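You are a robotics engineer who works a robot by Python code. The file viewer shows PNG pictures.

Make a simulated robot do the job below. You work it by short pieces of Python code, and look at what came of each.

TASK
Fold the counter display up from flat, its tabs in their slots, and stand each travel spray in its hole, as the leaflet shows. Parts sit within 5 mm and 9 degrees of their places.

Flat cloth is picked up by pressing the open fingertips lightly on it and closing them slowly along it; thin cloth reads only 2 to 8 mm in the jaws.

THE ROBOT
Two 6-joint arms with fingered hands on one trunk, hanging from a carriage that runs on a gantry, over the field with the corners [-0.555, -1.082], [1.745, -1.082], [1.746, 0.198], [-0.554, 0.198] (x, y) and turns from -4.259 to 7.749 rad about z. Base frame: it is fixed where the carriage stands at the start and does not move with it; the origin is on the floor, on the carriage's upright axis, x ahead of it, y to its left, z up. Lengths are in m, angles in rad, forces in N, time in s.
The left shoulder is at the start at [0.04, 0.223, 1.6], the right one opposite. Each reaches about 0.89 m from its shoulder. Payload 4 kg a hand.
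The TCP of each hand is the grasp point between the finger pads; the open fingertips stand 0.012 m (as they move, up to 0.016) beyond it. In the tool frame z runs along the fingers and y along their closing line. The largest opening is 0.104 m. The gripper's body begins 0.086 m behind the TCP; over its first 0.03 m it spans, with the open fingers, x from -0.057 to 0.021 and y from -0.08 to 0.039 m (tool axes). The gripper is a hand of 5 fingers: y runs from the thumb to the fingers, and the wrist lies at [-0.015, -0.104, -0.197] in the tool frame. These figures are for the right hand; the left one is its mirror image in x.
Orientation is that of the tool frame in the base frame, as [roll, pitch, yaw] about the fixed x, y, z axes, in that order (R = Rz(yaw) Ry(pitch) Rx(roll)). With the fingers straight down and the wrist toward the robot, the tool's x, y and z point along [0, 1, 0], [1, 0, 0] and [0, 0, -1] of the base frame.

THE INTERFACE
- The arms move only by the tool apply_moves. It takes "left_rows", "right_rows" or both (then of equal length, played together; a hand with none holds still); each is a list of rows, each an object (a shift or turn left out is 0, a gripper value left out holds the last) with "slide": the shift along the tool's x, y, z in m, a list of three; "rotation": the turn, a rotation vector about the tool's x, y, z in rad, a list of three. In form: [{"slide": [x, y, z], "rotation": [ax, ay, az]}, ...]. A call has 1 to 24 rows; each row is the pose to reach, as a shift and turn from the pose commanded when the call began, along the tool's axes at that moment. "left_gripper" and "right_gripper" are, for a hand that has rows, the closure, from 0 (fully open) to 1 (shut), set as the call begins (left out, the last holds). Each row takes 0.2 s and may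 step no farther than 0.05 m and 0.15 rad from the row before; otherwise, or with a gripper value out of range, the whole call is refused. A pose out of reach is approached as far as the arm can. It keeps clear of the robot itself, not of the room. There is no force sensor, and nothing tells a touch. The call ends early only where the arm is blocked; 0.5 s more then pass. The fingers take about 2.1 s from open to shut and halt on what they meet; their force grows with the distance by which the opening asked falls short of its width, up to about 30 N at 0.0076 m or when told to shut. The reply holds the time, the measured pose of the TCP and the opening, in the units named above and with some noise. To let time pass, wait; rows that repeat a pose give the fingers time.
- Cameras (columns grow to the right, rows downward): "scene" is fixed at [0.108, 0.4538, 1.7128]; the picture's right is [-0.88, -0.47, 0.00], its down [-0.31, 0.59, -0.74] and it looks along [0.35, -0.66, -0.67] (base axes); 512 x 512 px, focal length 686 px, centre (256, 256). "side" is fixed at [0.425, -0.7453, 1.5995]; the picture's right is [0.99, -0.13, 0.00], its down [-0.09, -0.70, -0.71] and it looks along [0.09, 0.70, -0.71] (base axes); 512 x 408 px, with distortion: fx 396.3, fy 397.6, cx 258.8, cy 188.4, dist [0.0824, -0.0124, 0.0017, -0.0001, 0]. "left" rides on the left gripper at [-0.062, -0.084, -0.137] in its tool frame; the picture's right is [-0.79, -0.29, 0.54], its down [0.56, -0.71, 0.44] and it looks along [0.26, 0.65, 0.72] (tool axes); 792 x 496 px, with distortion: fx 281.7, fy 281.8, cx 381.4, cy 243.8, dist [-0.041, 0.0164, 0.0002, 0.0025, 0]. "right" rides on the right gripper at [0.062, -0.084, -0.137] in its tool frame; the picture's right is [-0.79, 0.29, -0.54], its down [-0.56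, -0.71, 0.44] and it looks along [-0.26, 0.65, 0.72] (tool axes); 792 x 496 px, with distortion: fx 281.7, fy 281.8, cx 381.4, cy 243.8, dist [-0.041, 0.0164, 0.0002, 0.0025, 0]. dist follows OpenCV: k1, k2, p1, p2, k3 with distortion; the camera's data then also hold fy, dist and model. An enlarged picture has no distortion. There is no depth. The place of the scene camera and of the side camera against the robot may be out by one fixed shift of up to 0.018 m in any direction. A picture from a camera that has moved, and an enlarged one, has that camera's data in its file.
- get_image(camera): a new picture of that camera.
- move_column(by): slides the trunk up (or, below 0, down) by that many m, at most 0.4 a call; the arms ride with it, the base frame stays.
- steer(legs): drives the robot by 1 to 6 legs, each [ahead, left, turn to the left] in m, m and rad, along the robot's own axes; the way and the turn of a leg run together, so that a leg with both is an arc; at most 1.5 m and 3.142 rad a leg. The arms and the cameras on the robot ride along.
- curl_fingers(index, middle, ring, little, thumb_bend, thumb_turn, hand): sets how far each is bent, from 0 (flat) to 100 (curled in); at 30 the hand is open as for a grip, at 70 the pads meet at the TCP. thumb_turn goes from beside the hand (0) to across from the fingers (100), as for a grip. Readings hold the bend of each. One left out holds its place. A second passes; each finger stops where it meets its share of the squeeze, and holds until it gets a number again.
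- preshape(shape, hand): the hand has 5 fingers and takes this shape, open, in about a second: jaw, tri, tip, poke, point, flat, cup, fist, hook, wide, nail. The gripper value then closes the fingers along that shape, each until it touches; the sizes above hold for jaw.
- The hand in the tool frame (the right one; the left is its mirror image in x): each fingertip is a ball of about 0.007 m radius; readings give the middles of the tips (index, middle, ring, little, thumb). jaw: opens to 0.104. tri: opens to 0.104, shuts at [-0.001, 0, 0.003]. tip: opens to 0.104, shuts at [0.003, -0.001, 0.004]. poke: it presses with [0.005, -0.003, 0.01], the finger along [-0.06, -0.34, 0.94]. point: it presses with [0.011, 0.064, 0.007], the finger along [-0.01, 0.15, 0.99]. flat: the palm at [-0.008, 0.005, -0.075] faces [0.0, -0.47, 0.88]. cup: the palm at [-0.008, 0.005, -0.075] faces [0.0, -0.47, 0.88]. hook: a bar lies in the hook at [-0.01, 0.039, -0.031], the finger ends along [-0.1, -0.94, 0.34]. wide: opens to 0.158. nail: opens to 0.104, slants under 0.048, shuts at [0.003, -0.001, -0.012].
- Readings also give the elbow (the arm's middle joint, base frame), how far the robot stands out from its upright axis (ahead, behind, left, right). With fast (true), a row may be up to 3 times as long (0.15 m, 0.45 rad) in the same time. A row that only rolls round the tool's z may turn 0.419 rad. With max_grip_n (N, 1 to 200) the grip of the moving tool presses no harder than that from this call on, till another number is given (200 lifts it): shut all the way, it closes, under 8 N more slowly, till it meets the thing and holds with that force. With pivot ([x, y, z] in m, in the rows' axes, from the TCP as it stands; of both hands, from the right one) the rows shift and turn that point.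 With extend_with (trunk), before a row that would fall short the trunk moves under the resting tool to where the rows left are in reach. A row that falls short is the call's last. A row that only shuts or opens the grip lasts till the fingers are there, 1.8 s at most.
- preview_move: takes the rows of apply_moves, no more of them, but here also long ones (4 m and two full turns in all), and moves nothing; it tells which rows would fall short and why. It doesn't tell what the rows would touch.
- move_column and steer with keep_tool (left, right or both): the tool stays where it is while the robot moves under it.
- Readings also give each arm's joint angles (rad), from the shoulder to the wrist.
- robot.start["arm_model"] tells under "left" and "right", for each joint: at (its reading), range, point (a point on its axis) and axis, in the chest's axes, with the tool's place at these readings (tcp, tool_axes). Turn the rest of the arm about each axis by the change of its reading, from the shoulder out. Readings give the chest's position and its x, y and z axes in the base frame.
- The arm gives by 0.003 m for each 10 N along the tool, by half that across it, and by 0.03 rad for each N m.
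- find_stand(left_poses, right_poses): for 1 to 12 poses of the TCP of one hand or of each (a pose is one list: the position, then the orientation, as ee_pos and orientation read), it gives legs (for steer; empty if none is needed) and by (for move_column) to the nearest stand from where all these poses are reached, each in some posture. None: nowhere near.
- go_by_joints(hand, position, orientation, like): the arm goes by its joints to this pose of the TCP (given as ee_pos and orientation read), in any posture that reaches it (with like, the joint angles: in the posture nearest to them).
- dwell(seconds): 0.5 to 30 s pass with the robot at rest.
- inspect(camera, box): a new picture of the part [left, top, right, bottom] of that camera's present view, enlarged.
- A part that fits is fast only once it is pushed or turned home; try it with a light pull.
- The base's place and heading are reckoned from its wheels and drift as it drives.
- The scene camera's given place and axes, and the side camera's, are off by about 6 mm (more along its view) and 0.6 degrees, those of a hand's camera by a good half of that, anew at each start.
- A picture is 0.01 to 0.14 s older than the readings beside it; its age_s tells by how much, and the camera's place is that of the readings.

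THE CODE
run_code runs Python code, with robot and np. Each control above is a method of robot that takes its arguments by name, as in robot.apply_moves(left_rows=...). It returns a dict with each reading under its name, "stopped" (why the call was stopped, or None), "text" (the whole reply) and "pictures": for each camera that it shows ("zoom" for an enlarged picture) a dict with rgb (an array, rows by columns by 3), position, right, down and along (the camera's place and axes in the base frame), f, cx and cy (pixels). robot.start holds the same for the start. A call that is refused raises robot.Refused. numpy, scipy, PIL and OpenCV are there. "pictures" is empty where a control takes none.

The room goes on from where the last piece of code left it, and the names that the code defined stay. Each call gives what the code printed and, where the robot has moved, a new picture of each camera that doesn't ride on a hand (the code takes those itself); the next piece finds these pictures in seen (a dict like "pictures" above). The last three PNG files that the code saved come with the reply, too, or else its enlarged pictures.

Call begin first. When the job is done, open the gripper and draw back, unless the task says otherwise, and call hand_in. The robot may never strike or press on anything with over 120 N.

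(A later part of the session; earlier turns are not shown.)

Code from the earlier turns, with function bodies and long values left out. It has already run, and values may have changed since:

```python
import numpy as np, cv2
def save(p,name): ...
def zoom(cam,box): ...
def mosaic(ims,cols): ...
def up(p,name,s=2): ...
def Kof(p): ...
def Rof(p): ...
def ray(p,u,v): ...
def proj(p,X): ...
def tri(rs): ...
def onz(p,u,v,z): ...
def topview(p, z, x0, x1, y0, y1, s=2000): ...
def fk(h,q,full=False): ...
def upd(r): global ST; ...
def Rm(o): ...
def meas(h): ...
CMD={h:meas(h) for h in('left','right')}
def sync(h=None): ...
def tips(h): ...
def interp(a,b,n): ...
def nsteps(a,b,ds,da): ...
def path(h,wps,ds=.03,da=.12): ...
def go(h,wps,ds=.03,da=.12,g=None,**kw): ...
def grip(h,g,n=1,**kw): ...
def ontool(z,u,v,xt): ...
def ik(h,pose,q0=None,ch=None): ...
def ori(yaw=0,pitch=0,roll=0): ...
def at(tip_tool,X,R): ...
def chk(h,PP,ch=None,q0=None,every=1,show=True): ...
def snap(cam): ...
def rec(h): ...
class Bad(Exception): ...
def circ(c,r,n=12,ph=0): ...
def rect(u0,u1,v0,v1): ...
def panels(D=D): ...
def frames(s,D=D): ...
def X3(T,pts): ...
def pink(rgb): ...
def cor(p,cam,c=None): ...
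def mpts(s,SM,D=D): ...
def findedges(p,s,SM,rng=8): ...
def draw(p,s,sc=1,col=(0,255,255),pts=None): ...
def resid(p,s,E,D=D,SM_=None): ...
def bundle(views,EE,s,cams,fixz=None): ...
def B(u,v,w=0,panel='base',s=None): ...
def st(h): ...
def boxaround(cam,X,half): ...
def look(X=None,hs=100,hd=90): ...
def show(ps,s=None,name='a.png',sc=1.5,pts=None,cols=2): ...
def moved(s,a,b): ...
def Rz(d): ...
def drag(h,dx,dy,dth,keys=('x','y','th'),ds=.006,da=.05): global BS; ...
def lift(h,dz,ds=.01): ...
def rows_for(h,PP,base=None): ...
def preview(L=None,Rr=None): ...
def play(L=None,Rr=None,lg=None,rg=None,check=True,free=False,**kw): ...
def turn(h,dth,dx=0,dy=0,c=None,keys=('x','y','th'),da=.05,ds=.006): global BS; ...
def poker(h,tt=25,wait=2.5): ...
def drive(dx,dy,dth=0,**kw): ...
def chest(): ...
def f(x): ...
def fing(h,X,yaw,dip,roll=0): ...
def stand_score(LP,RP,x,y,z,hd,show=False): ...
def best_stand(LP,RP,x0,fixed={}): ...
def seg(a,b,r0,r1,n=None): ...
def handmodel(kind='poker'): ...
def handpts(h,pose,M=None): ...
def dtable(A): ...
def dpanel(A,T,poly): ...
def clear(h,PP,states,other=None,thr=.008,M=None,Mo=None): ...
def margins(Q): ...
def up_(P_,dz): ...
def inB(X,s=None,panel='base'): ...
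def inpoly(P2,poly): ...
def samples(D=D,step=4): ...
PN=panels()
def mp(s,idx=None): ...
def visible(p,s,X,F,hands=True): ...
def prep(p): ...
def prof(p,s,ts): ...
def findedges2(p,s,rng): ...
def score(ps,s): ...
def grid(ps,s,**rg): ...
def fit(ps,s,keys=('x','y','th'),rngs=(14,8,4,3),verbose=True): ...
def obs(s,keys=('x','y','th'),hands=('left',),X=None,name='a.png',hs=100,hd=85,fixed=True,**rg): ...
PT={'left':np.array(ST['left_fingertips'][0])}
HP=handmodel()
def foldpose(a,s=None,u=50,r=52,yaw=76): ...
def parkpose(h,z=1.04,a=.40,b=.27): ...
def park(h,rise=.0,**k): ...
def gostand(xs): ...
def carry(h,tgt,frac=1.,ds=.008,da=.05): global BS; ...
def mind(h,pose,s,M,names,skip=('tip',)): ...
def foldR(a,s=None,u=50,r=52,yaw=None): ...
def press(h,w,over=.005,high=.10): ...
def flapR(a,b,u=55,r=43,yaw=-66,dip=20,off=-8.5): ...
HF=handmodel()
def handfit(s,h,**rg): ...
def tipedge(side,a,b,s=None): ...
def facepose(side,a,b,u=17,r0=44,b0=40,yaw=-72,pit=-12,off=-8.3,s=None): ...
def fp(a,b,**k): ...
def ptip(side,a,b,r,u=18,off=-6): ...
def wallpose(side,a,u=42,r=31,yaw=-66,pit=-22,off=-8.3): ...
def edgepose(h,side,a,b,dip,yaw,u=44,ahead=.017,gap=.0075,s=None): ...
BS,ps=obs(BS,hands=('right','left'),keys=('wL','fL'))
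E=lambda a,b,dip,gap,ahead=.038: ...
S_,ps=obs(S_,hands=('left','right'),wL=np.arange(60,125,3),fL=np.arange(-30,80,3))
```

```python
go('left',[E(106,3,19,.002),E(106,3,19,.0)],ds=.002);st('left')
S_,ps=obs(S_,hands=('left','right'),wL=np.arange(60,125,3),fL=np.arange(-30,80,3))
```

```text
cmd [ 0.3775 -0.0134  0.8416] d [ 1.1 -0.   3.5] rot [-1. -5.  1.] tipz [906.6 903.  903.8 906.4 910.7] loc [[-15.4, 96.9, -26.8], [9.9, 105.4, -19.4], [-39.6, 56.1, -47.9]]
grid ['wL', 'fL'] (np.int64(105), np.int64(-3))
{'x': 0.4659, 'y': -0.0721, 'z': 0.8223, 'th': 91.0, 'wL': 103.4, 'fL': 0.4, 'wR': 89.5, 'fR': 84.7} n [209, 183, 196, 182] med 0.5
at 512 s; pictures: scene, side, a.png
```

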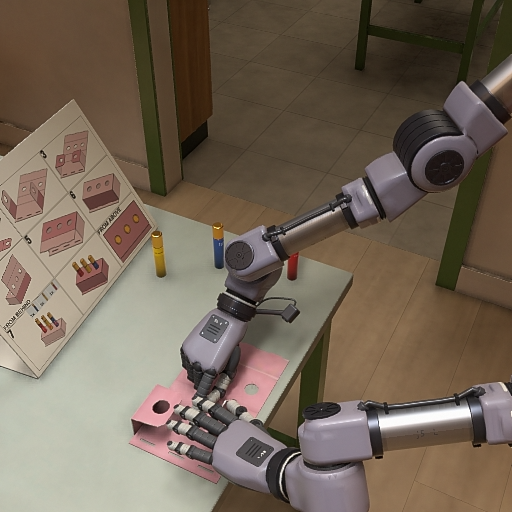

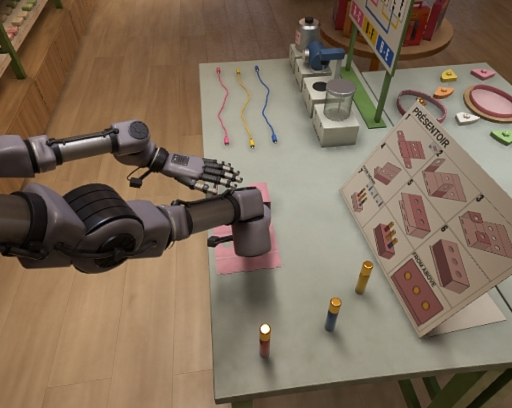

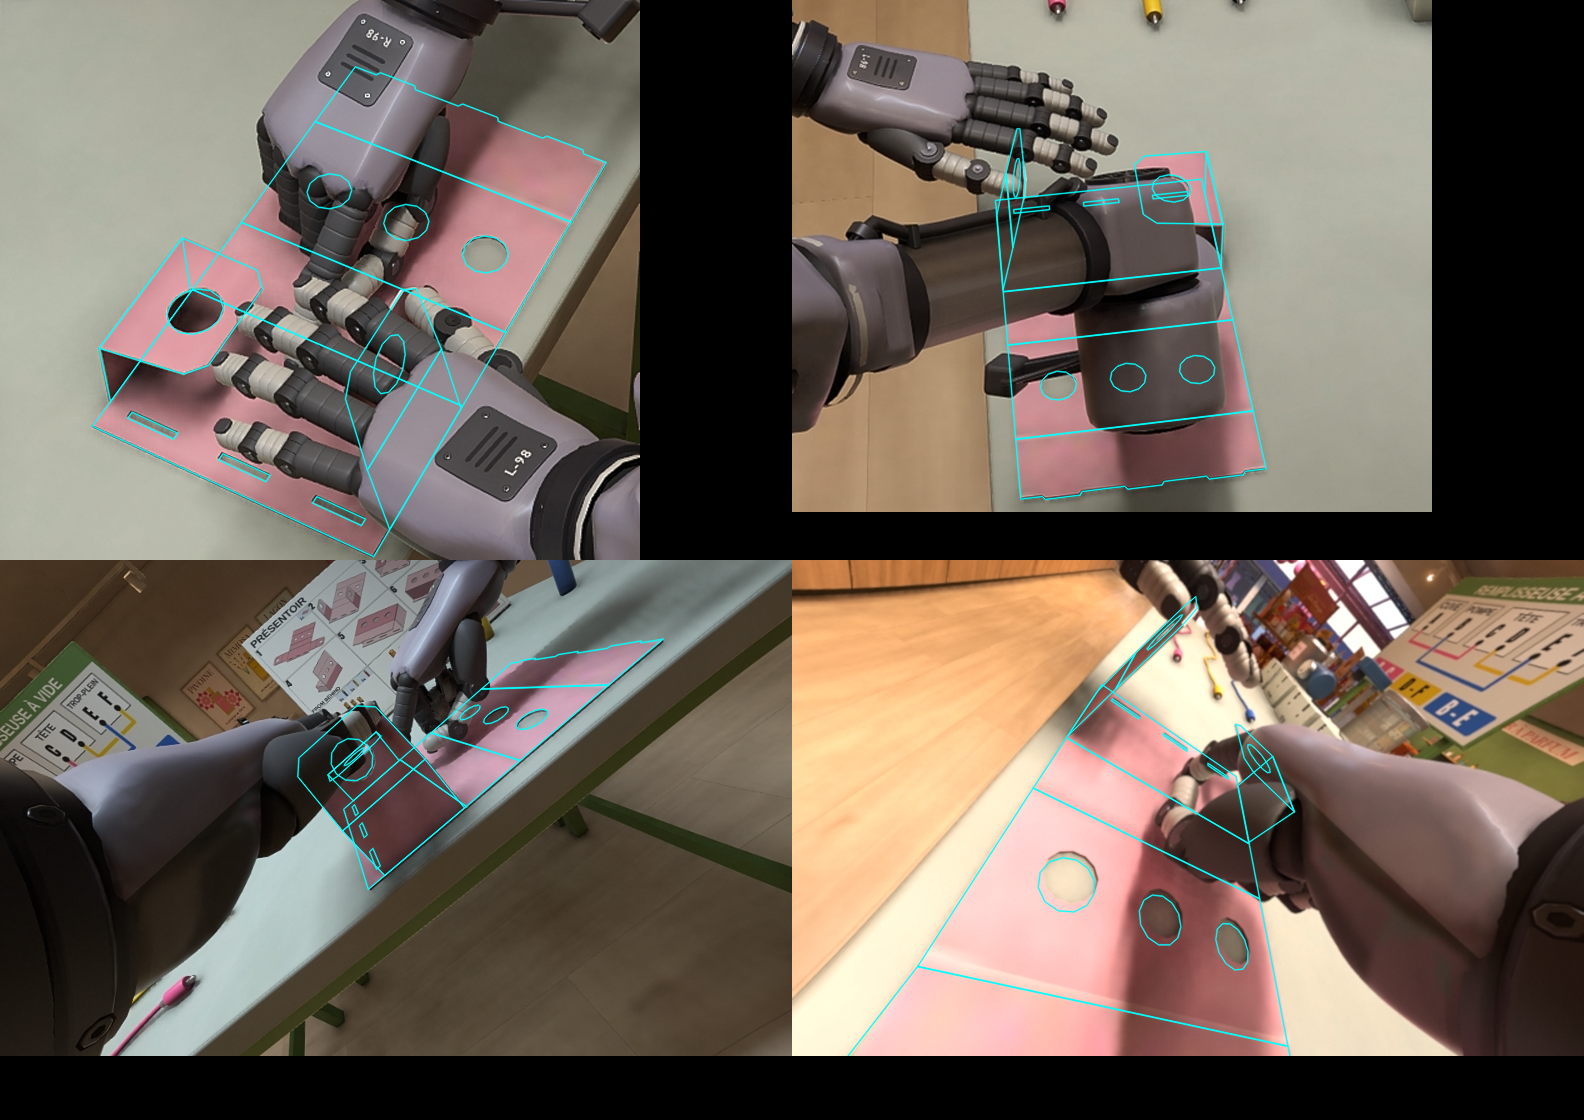

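```python
go('left',[E(107.5,3,19,.0),E(109,3,19,.0)],ds=.0015);st('left')
S_,ps=obs(S_,hands=('left','right'),wL=np.arange(60,125,3),fL=np.arange(-30,80,3))
```

```text
cmd [ 0.3823 -0.0133  0.84  ] d [ 2.3 -0.2  3.2] rot [-2. -5.  3.] tipz [901.8 901.2 901.9 904.5 908.6] loc [[-14.6, 95.3, -24.2], [9.9, 105.4, -19.4], [-40.1, 57.0, -47.2]]
grid ['wL', 'fL'] (np.int64(105), np.int64(3))
{'x': 0.4657, 'y': -0.0719, 'z': 0.8223, 'th': 91.0, 'wL': 105.2, 'fL': 4.2, 'wR': 89.5, 'fR': 84.7} n [204, 179, 199, 179] med 0.71
at 513 s; pictures: scene, side, a.png
```

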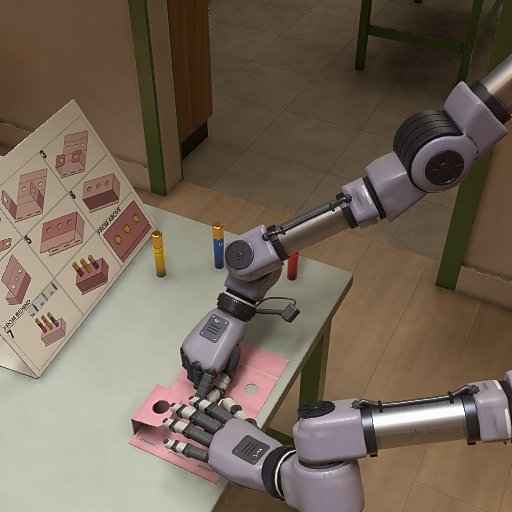

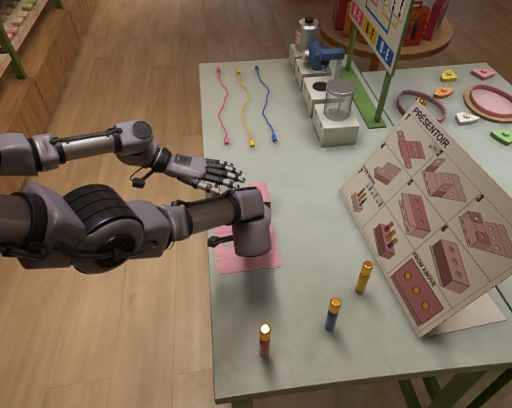

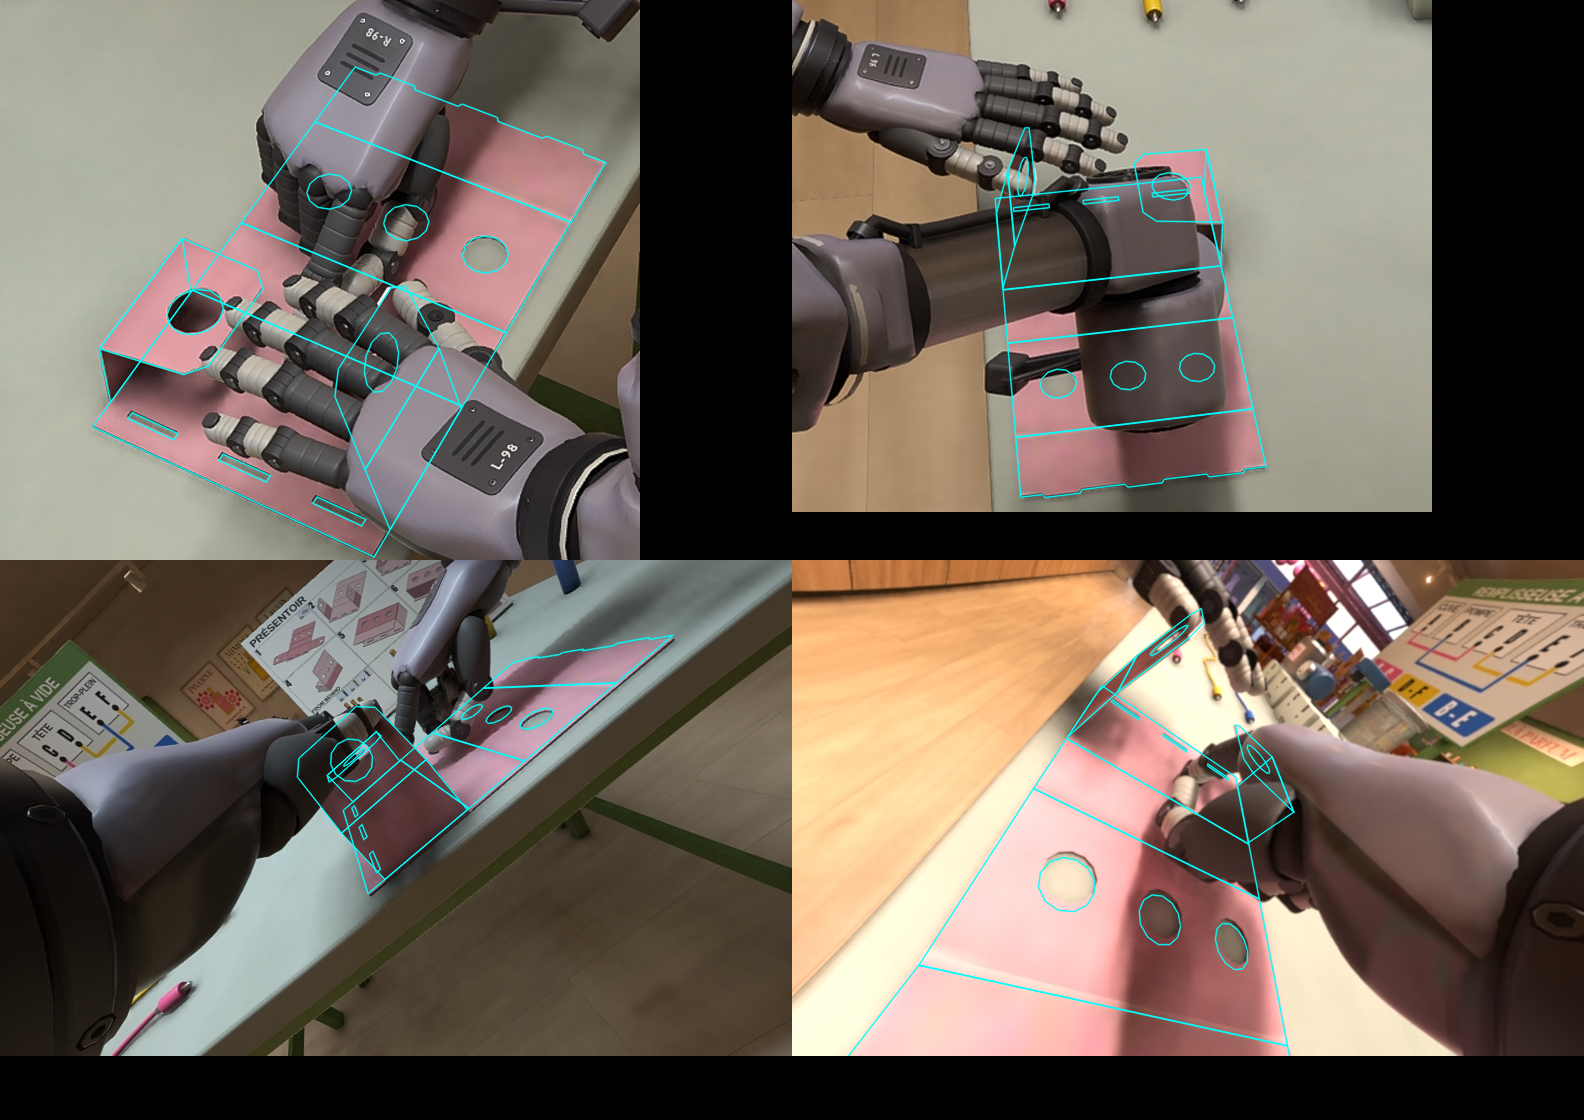

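```python
go('left',[E(109,3,19,-.001),E(109,3,19,-.002)],ds=.0015);upd(robot.dwell(seconds=.5));st('left')
S_,ps=obs(S_,hands=('left','right'),wL=np.arange(60,125,3),fL=np.arange(-30,80,3))
```

```text
cmd [ 0.3816 -0.0132  0.8381] d [-1.1 -1.  -0.4] rot [-0.  3.  3.] tipz [894.3 894.9 895.8 898.6 902.8] loc [[-15.9, 95.0, -22.8], [9.9, 105.4, -19.4], [-40.1, 57.0, -47.2]]
grid ['wL', 'fL'] (np.int64(78), np.int64(54))
{'x': 0.4657, 'y': -0.0719, 'z': 0.8223, 'th': 91.0, 'wL': 79.9, 'fL': 49.9, 'wR': 89.5, 'fR': 84.7} n [206, 179, 200, 233] med 0.65
at 514 s; pictures: scene, side, a.png
```

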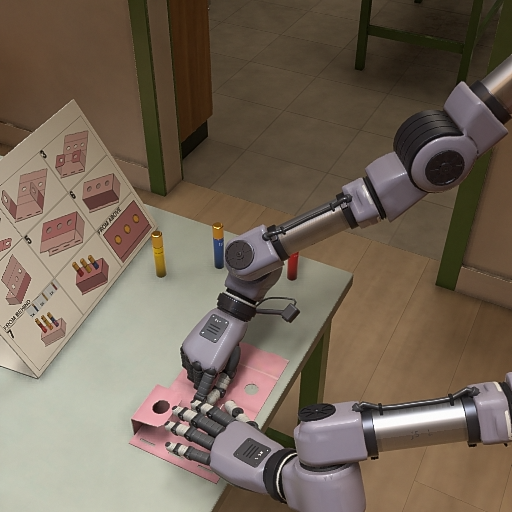

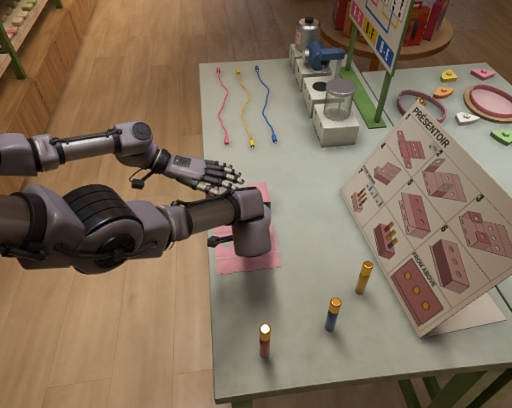

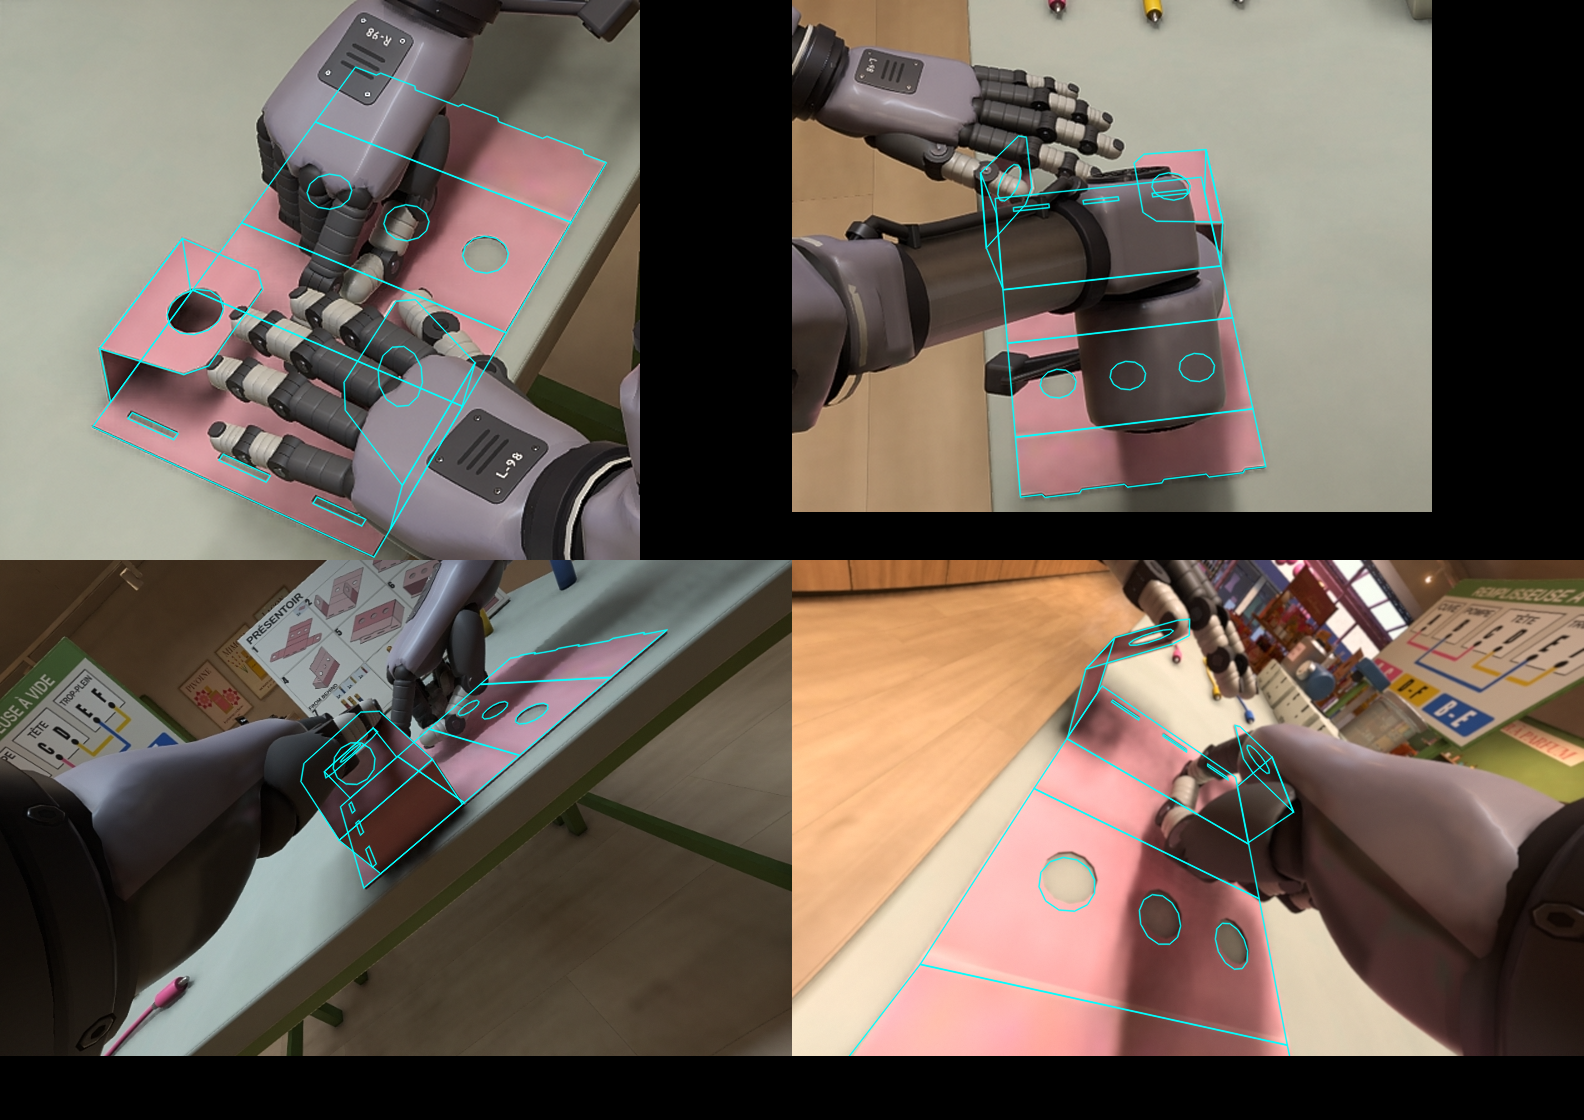

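```python
a0,b0=S_['wL'],S_['fL']
T0=tipedge('L',a0,b0,S_)
seq=[(84,54),(88,58),(91,63),(92,68),(92,73),(92,78)]
c=CMD['left']
PP=[(c[0]+tipedge('L',a,b,S_)-T0,c[1]) for a,b in seq]
for (a,b),p in zip(seq,PP):
    print(a,b,((p[0]-c[0])*1000).round(1)); clear('left',[p],[dict(S_,wL=a,fL=b)],other=meas('right'),M=HF,Mo=HP)
clear('left',[c],[S_],other=meas('right'),M=HF,Mo=HP)
```

```text
84 54 [ 8.5  0.1 -4.7]
left clear: {'curled/fL': (1.8, 0), 'index/fL': (-1.2, 0), 'thumb/fL': (-5.6, 0)}
88 58 [ 16.    0.3 -10.2]
left clear: {'curled/fL': (1.7, 0), 'curled/fR': (6.7, 0), 'index/fL': (-1.3, 0), 'thumb/fL': (-6.7, 0)}
91 63 [ 22.    0.4 -16.5]
left clear: {'curled/fL': (1.7, 0), 'curled/fR': (1.0, 0), 'tip/fR': (6.4, 0), 'index/fL': (-1.3, 0), 'thumb/wL': (3.3, 0), 'thumb/fL': (-7.8, 0)}
92 68 [ 25.    0.4 -21.5]
left clear: {'curled/fL': (1.6, 0), 'curled/fR': (-3.7, 0), 'tip/fR': (1.0, 0), 'index/fL': (-1.4, 0), 'thumb/wL': (-1.5, 0), 'thumb/fL': (-10.0, 0)}
92 73 [ 26.4   0.5 -25.9]
left clear: {'curled/fL': (1.6, 0), 'curled/fR': (-7.0, 0), 'tip/fR': (-1.6, 0), 'index/fL': (-1.4, 0), 'thumb/wL': (-5.4, 0), 'thumb/fL': (-10.3, 0)}
92 78 [ 27.5   0.5 -30.3]
left clear: {'curled/fL': (1.6, 0), 'curled/fR': (-5.9, 0), 'tip/fR': (-1.7, 0), 'index/fL': (-1.4, 0), 'thumb/wL': (-9.9, 0), 'thumb/fL': (-10.1, 0)}
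left clear: {'curled/fL': (1.9, 0), 'index/fL': (-1.1, 0), 'thumb/fL': (-4.5, 0)}
at 514 s; pictures: none, as the robot has not moved
```

```python
seq=[(82,52),(84,54),(86,56),(88,58),(89,60)]
PP=[(c[0]+tipedge('L',a,b,S_)-T0,c[1]) for a,b in seq]
play(L=PP);upd(robot.dwell(seconds=6));st('left')
S2,ps=obs(S_,hands=('left','right'),wL=np.arange(60,125,3),fL=np.arange(20,100,3))
```

```text
cmd [ 0.3999 -0.0128  0.8257] d [-0.8 -2.1 -0.1] rot [-0.  3.  3.] tipz [883.9 882.8 883.7 886.5 890.6] loc [[-15.9, 95.9, -24.3], [9.9, 105.4, -19.4], [-41.5, 56.3, -47.4]]
grid ['wL', 'fL'] (np.int64(96), np.int64(53))
{'x': 0.4657, 'y': -0.072, 'z': 0.8223, 'th': 91.1, 'wL': 97.0, 'fL': 50.5, 'wR': 89.5, 'fR': 84.7} n [202, 167, 199, 193] med 0.62
at 522 s; pictures: scene, side, a.png
```

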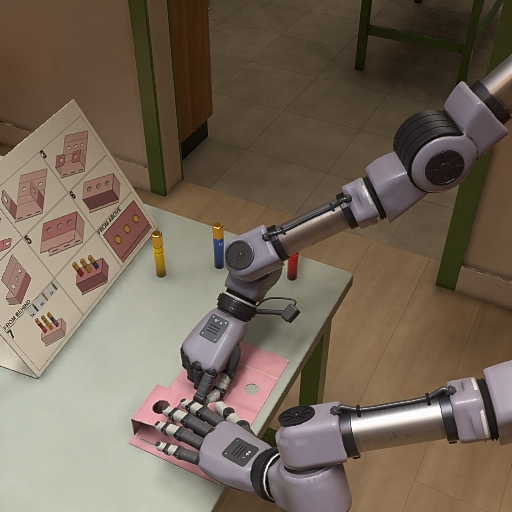

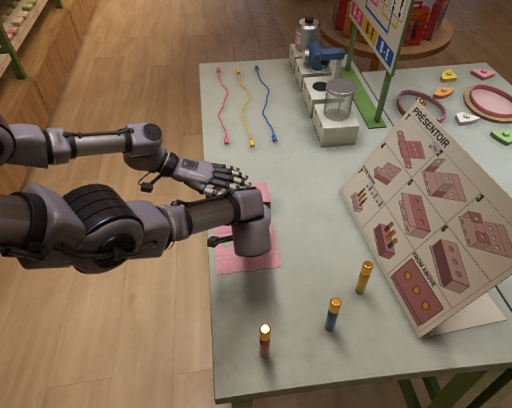

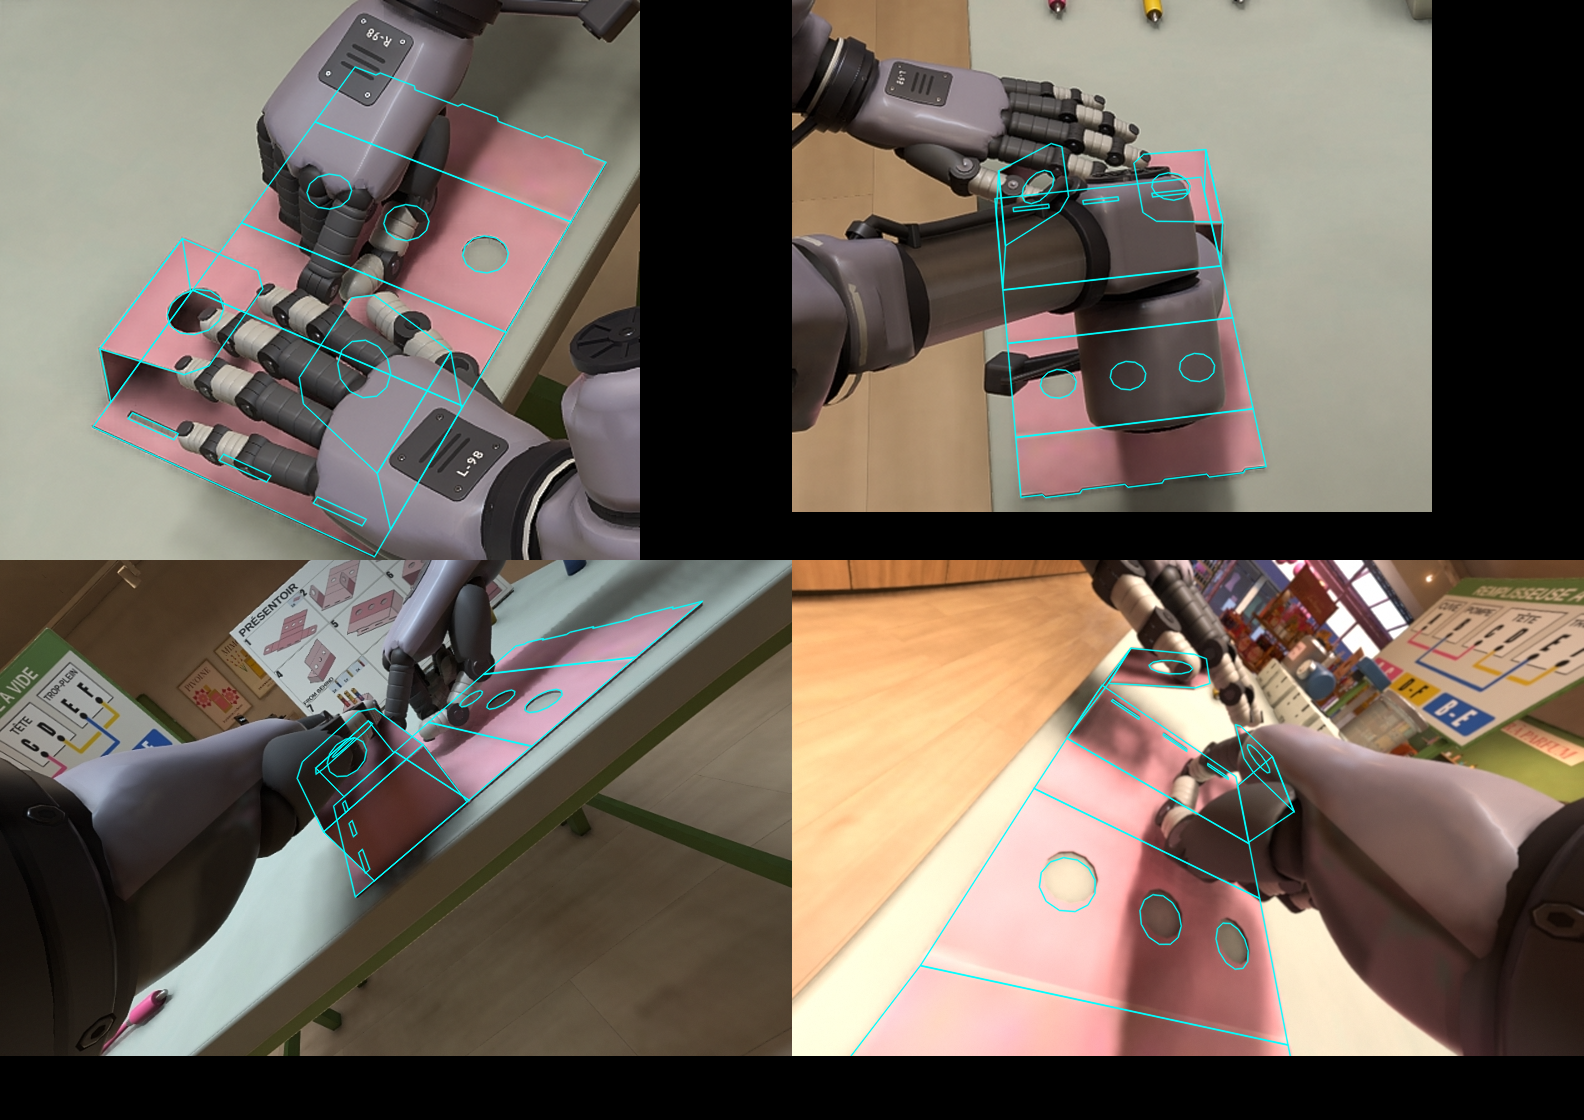

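```python
c=CMD['left']
go('left',[(c[0]+[-.012,0,.012],c[1]),(c[0]+[-.025,0,.035],c[1]),(c[0]+[-.03,0,.06],c[1])],ds=.006)
go('left',[(c[0]+[-.06,.03,.14],c[1])],free=True)
upd(robot.dwell(seconds=1))
S3,ps=obs(S2,hands=('left','right'),wL=np.arange(60,125,3),fL=np.arange(0,100,3))
```

```text
grid ['wL', 'fL'] (np.int64(93), np.int64(33))
{'x': 0.4658, 'y': -0.0717, 'z': 0.8223, 'th': 91.0, 'wL': 90.7, 'fL': 36.2, 'wR': 89.5, 'fR': 84.7} n [208, 198, 312, 177] med 0.72
at 528 s; pictures: scene, side, a.png
```

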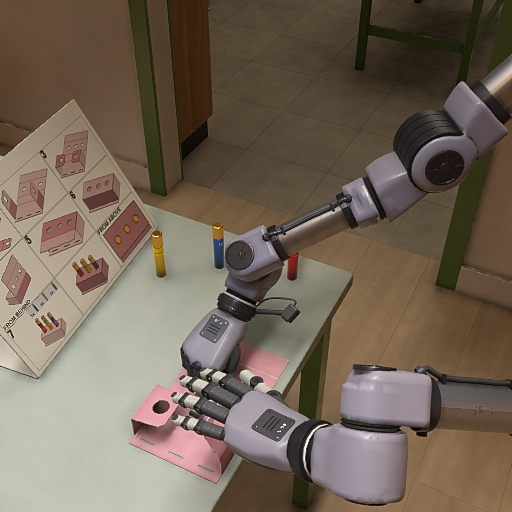

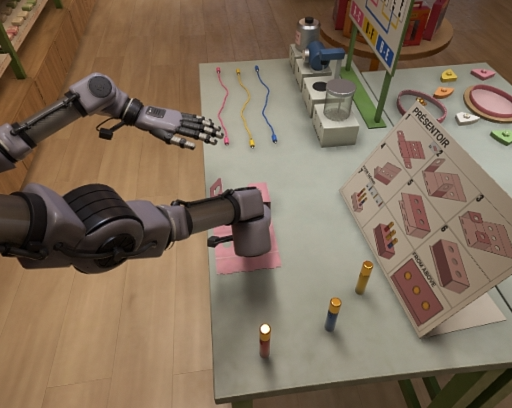

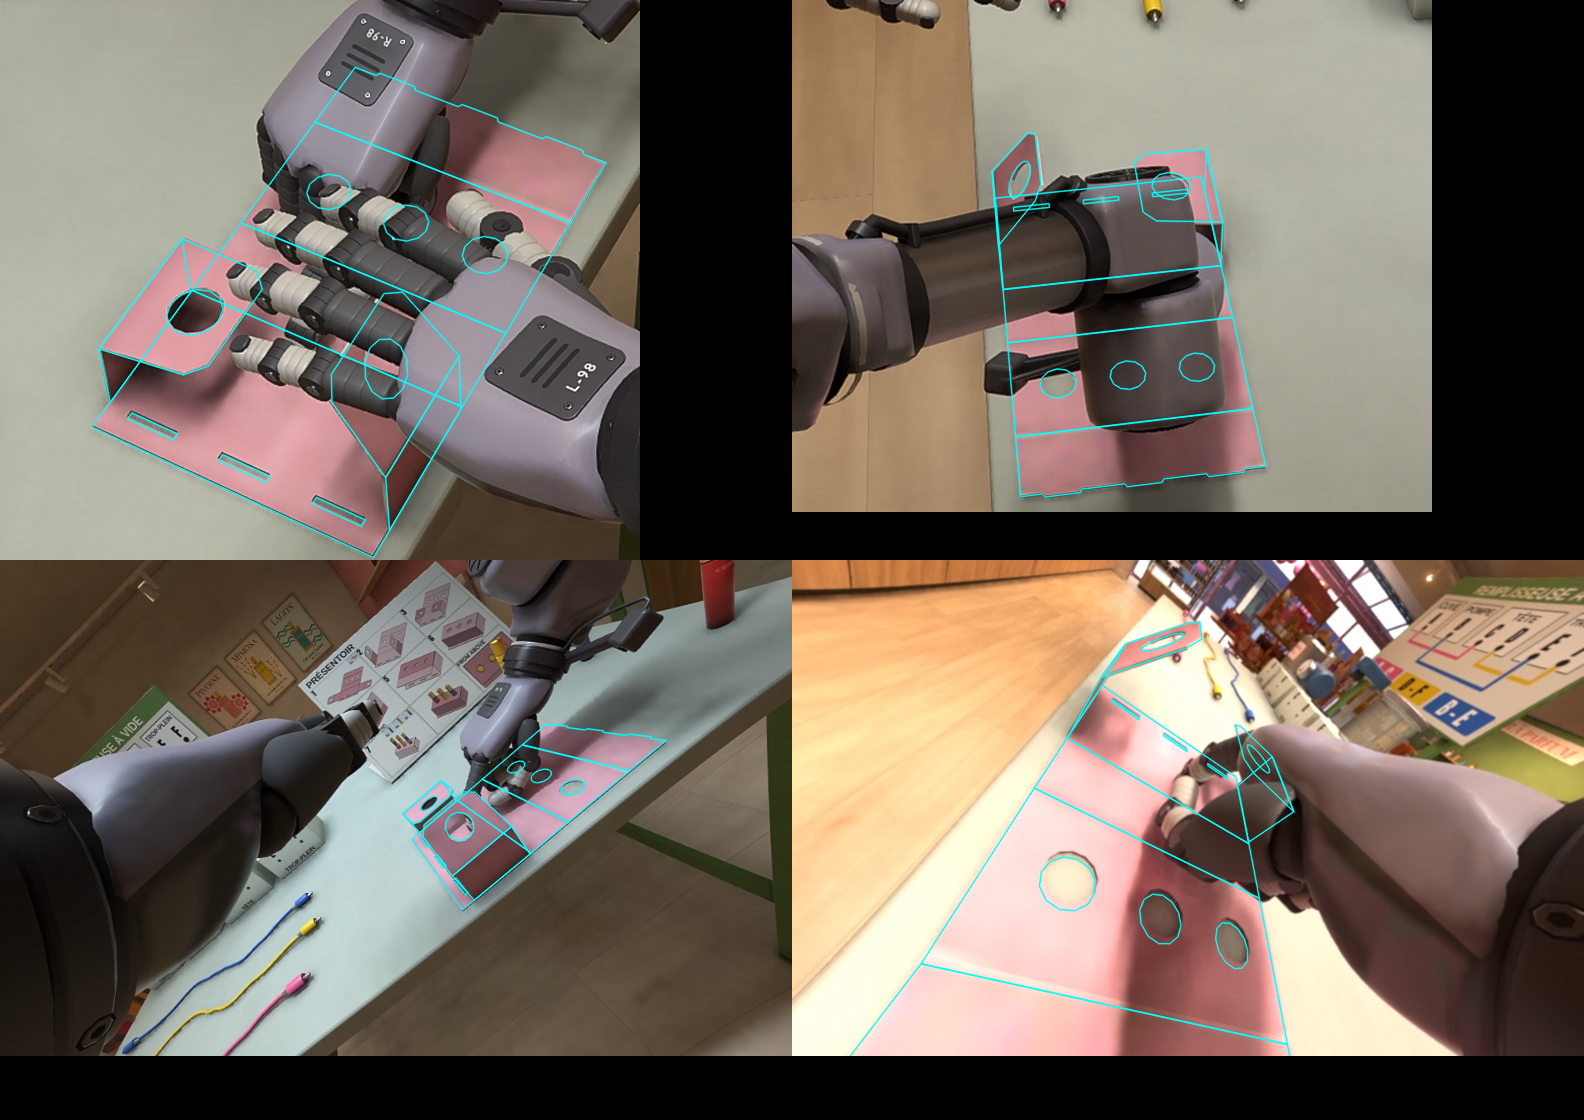

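```python
BS=dict(S3)
upd(robot.preshape(shape='point',hand='left'));upd(robot.dwell(seconds=2));st('left')
def fp(h,side,a,b,u,r0,b0,yaw,pit,off=-8.3,s=None,rol=0):
    s=dict(BS if s is None else s);s['w'+side]=a;s['f'+side]=b;sg=1 if side=='L' else -1
    r=r0-7*np.radians(a+b-90-b0)
    return at(PT[h],B(u,sg*(117.5+r),off,'f'+side,s),ori(yaw,pit,rol))
seq=[(91,36),(93,50),(95,65),(97,80),(99,95),(100,105),(100,113)]
for u,yaw,pit in [(55,-25,-8),(56,-50,-8),(56,-70,-8),(56,-70,0),(56,-50,5),(18,-70,-12),(18,-50,-5)]:
    PP=[fp('left','L',a,b,u,44,37,yaw,pit) for a,b in seq]
    print(u,yaw,pit,end=' ');clear('left',PP,[dict(BS,wL=a,fL=b) for a,b in seq],other=meas('right'),M=HP,Mo=HP,thr=.012)
    print('   ',preview([up_(PP[0],.06)]+PP,None)[:150])
```

```text
cmd [0.3397 0.017  0.9654] d [-0.5 -0.4 -0.6] rot [-0.  2.  2.] tipz [ 988.8 1016.5 1019.2 1023.  1000.7] loc [[-10.5, 63.8, -0.3], [10.6, -7.0, -58.5], [-18.6, 30.6, -26.4]]
55 -25 -8 left clear: {'tip/fL': (-0.8, 1), 'index/fL': (5.6, 6), 'thumb/wL': (1.6, 6), 'thumb/fL': (1.7, 6)}
    every row is in reach
left fingertips at the last pose, as now bent (base frame): [[0.43, -0.018, 0.852], [0.368, 0.034, 0.9], [0.372, 0.05, 0.905], [
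56 -50 -8 left clear: {'tip/fL': (-0.9, 1), 'index/fL': (7.0, 6), 'thumb/wL': (5.6, 6), 'thumb/fL': (4.3, 6)}
    left hand would fall short: row 2, 3, 4, 5, 6, 7, 8 (row 2: the arm is stretched; short by 0.006 m and 0.0 rad; the last pose is in reach with the tru
56 -70 -8 left clear: {'tip/fL': (-0.9, 0), 'index/fL': (8.4, 6)}
    left hand would fall short: row 1, 2, 3, 4, 5, 6, 7, 8 (row 1: the arm is stretched; short by 0.013 m and 0.192 rad; the last pose is in reach with th
56 -70 0 left clear: {'tip/fL': (-0.9, 1), 'index/fL': (9.4, 0)}
    left hand would fall short: row 1, 2, 3, 4, 5, 6, 7, 8 (row 1: the arm is stretched; short by 0.009 m and 0.122 rad; the last pose is in reach with th
56 -50 5 left clear: {'tip/fL': (-0.8, 1), 'index/fL': (9.5, 6), 'thumb/wL': (11.4, 6), 'thumb/fL': (10.1, 6)}
    left hand would fall short: row 3, 4, 5, 6, 7, 8 (row 3: the arm is stretched; short by 0.005 m and 0.0 rad; the last pose is in reach with the trunk 
18 -70 -12 left clear: {'curled/fL': (8.6, 0), 'tip/fL': (-0.9, 0), 'index/fL': (7.7, 6), 'thumb/fL': (-6.3, 6), 'thumb/wL': (0.4, 6)}
    left hand would fall short: row 1, 2, 3, 4, 5, 6, 7, 8 (row 1: the arm is stretched; short by 0.01 m and 0.122 rad; the last pose is in reach with the
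18 -50 -5 left clear: {'tip/fL': (-0.8, 1), 'index/fL': (7.6, 6), 'thumb/wL': (-2.1, 6), 'thumb/fL': (-1.6, 6), 'curled/fL': (11.4, 6)}
    left hand would fall short: row 4, 5, 6, 7, 8 (row 4: the arm is stretched; short by 0.009 m and 0.0 rad; the last pose is in reach with the trunk mov
at 531 s; pictures: scene, side
```

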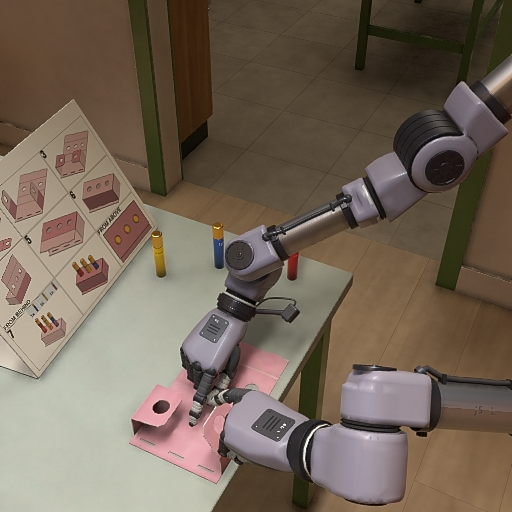

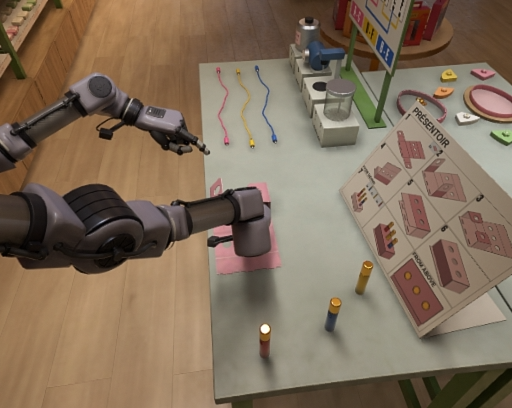

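```python
for u,yaw,pit in [(55,-25,5),(55,-25,12),(55,-33,5),(55,-33,12),(55,-38,10)]:
    PP=[fp('left','L',a,b,u,44,37,yaw,pit) for a,b in seq]
    print(u,yaw,pit,end=' ');clear('left',PP,[dict(BS,wL=a,fL=b) for a,b in seq],other=meas('right'),M=HP,Mo=HP,thr=.014)
    print('   ',preview([up_(PP[0],.06)]+PP,None)[:120])
print(PN['fL'] if 'fL' in PN else PN.keys())
```

```text
55 -25 5 left clear: {'tip/fL': (-0.7, 2), 'index/fL': (8.6, 6), 'thumb/wL': (8.6, 6), 'thumb/fL': (8.0, 6)}
    every row is in reach
left fingertips at the last pose, as now bent (base frame): [[0.429, -0.018, 0.852], [0.38, 0.028,
55 -25 12 left clear: {'tip/fL': (-0.7, 2), 'index/fL': (10.0, 6), 'thumb/wL': (12.8, 6), 'thumb/fL': (11.9, 6)}
    every row is in reach
left fingertips at the last pose, as now bent (base frame): [[0.429, -0.018, 0.852], [0.387, 0.025
55 -33 5 left clear: {'tip/fL': (-0.8, 2), 'index/fL': (8.8, 6), 'thumb/wL': (8.2, 6), 'thumb/fL': (7.7, 6)}
    every row is in reach
left fingertips at the last pose, as now bent (base frame): [[0.429, -0.018, 0.852], [0.387, 0.035
55 -33 12 left clear: {'tip/fL': (-0.7, 2), 'index/fL': (10.2, 6), 'thumb/wL': (12.8, 6), 'thumb/fL': (11.8, 6)}
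    every row is in reach
left fingertips at the last pose, as now bent (base frame): [[0.429, -0.018, 0.852], [0.393, 0.03,
55 -38 10 left clear: {'tip/fL': (-0.7, 2), 'index/fL': (9.9, 6), 'thumb/wL': (11.7, 6), 'thumb/fL': (10.6, 6)}
    left hand would fall short: row 6, 7, 8 (row 6: the arm is stretched; short by 0.008 m and 0.0 rad; the last pose is in 
([(1.5, 117.5), (72, 117.5), (69, 162.0), (60.5, 170.0), (13.0, 170.0), (4.5, 162.0)], [[(np.float64(49.900000000000006), np.float64(147.5)), (np.float64(48.131535329954595), np.float64(154.1)), (np.float64(43.300000000000004), np.float64(158.93153532995458)), (np.float64(36.7), np.float64(160.7)), (np.float64(30.100000000000005), np.float64(158.93153532995458)), (np.float64(25.26846467004541), np.float64(154.1)), (np.float64(23.500000000000004), np.float64(147.5)), (np.float64(25.26846467004541), np.float64(140.9)), (np.float64(30.099999999999998), np.float64(136.06846467004542)), (np.float64(36.7), np.float64(134.3)), (np.float64(43.300000000000004), np.float64(136.06846467004542)), (np.float64(48.13153532995459), np.float64(140.9))]])
at 531 s; pictures: scene, side
```

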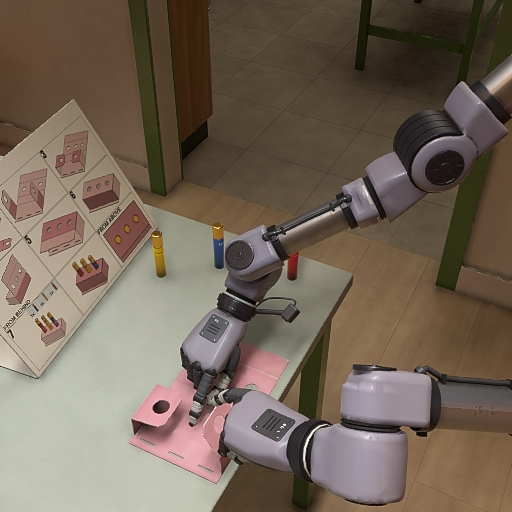

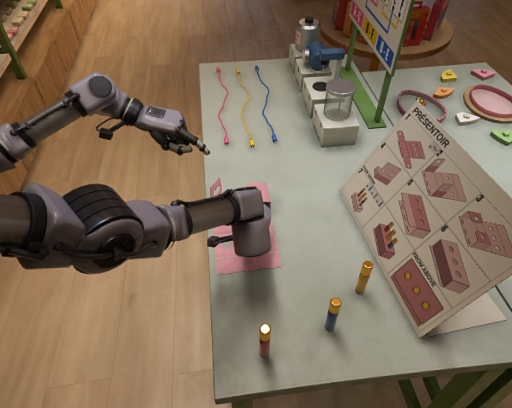

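```python
FP=lambda a,b,off=-8.3: fp('left','L',a,b,57,44,37,-25,8,off=off)
go('left',[up_(FP(91,36,-35),.05),FP(91,36,-35)],free=True);go('left',[FP(91,36,-15)],ds=.008,free=True);st('left')
go('left',[FP(91,36),FP(92,43),FP(93,50),FP(94,58),FP(95,65)],ds=.004);st('left')
S2,ps=obs(BS,hands=('left','right'),wL=np.arange(70,125,3),fL=np.arange(20,100,3))
print(inB(tips('left')[0],S2,'fL'))
```

```text
cmd [0.3533 0.0203 0.917 ] d [ 0.4 -0.7 -0.3] rot [-2. -1. -0.] tipz [908.3 975.6 980.4 984.4 938.7] loc [[-10.5, 63.8, -0.3], [10.6, -7.0, -58.5], [-18.6, 30.6, -26.4]]
cmd [0.3763 0.021  0.8944] d [-0.5 -0.  -2.2] rot [6. 1. 1.] tipz [883.4 951.2 956.1 960.2 913.9] loc [[-10.5, 63.8, -0.3], [10.6, -7.0, -58.5], [-18.6, 30.6, -26.4]]
grid ['wL', 'fL'] (np.int64(112), np.int64(38))
{'x': 0.4656, 'y': -0.0719, 'z': 0.8223, 'th': 91.0, 'wL': 111.1, 'fL': 38.5, 'wR': 89.5, 'fR': 84.7} n [155, 194, 262, 188] med 0.78
[[ 57.3931 148.8301  -6.4372]]
at 537 s; pictures: scene, side, a.png
```

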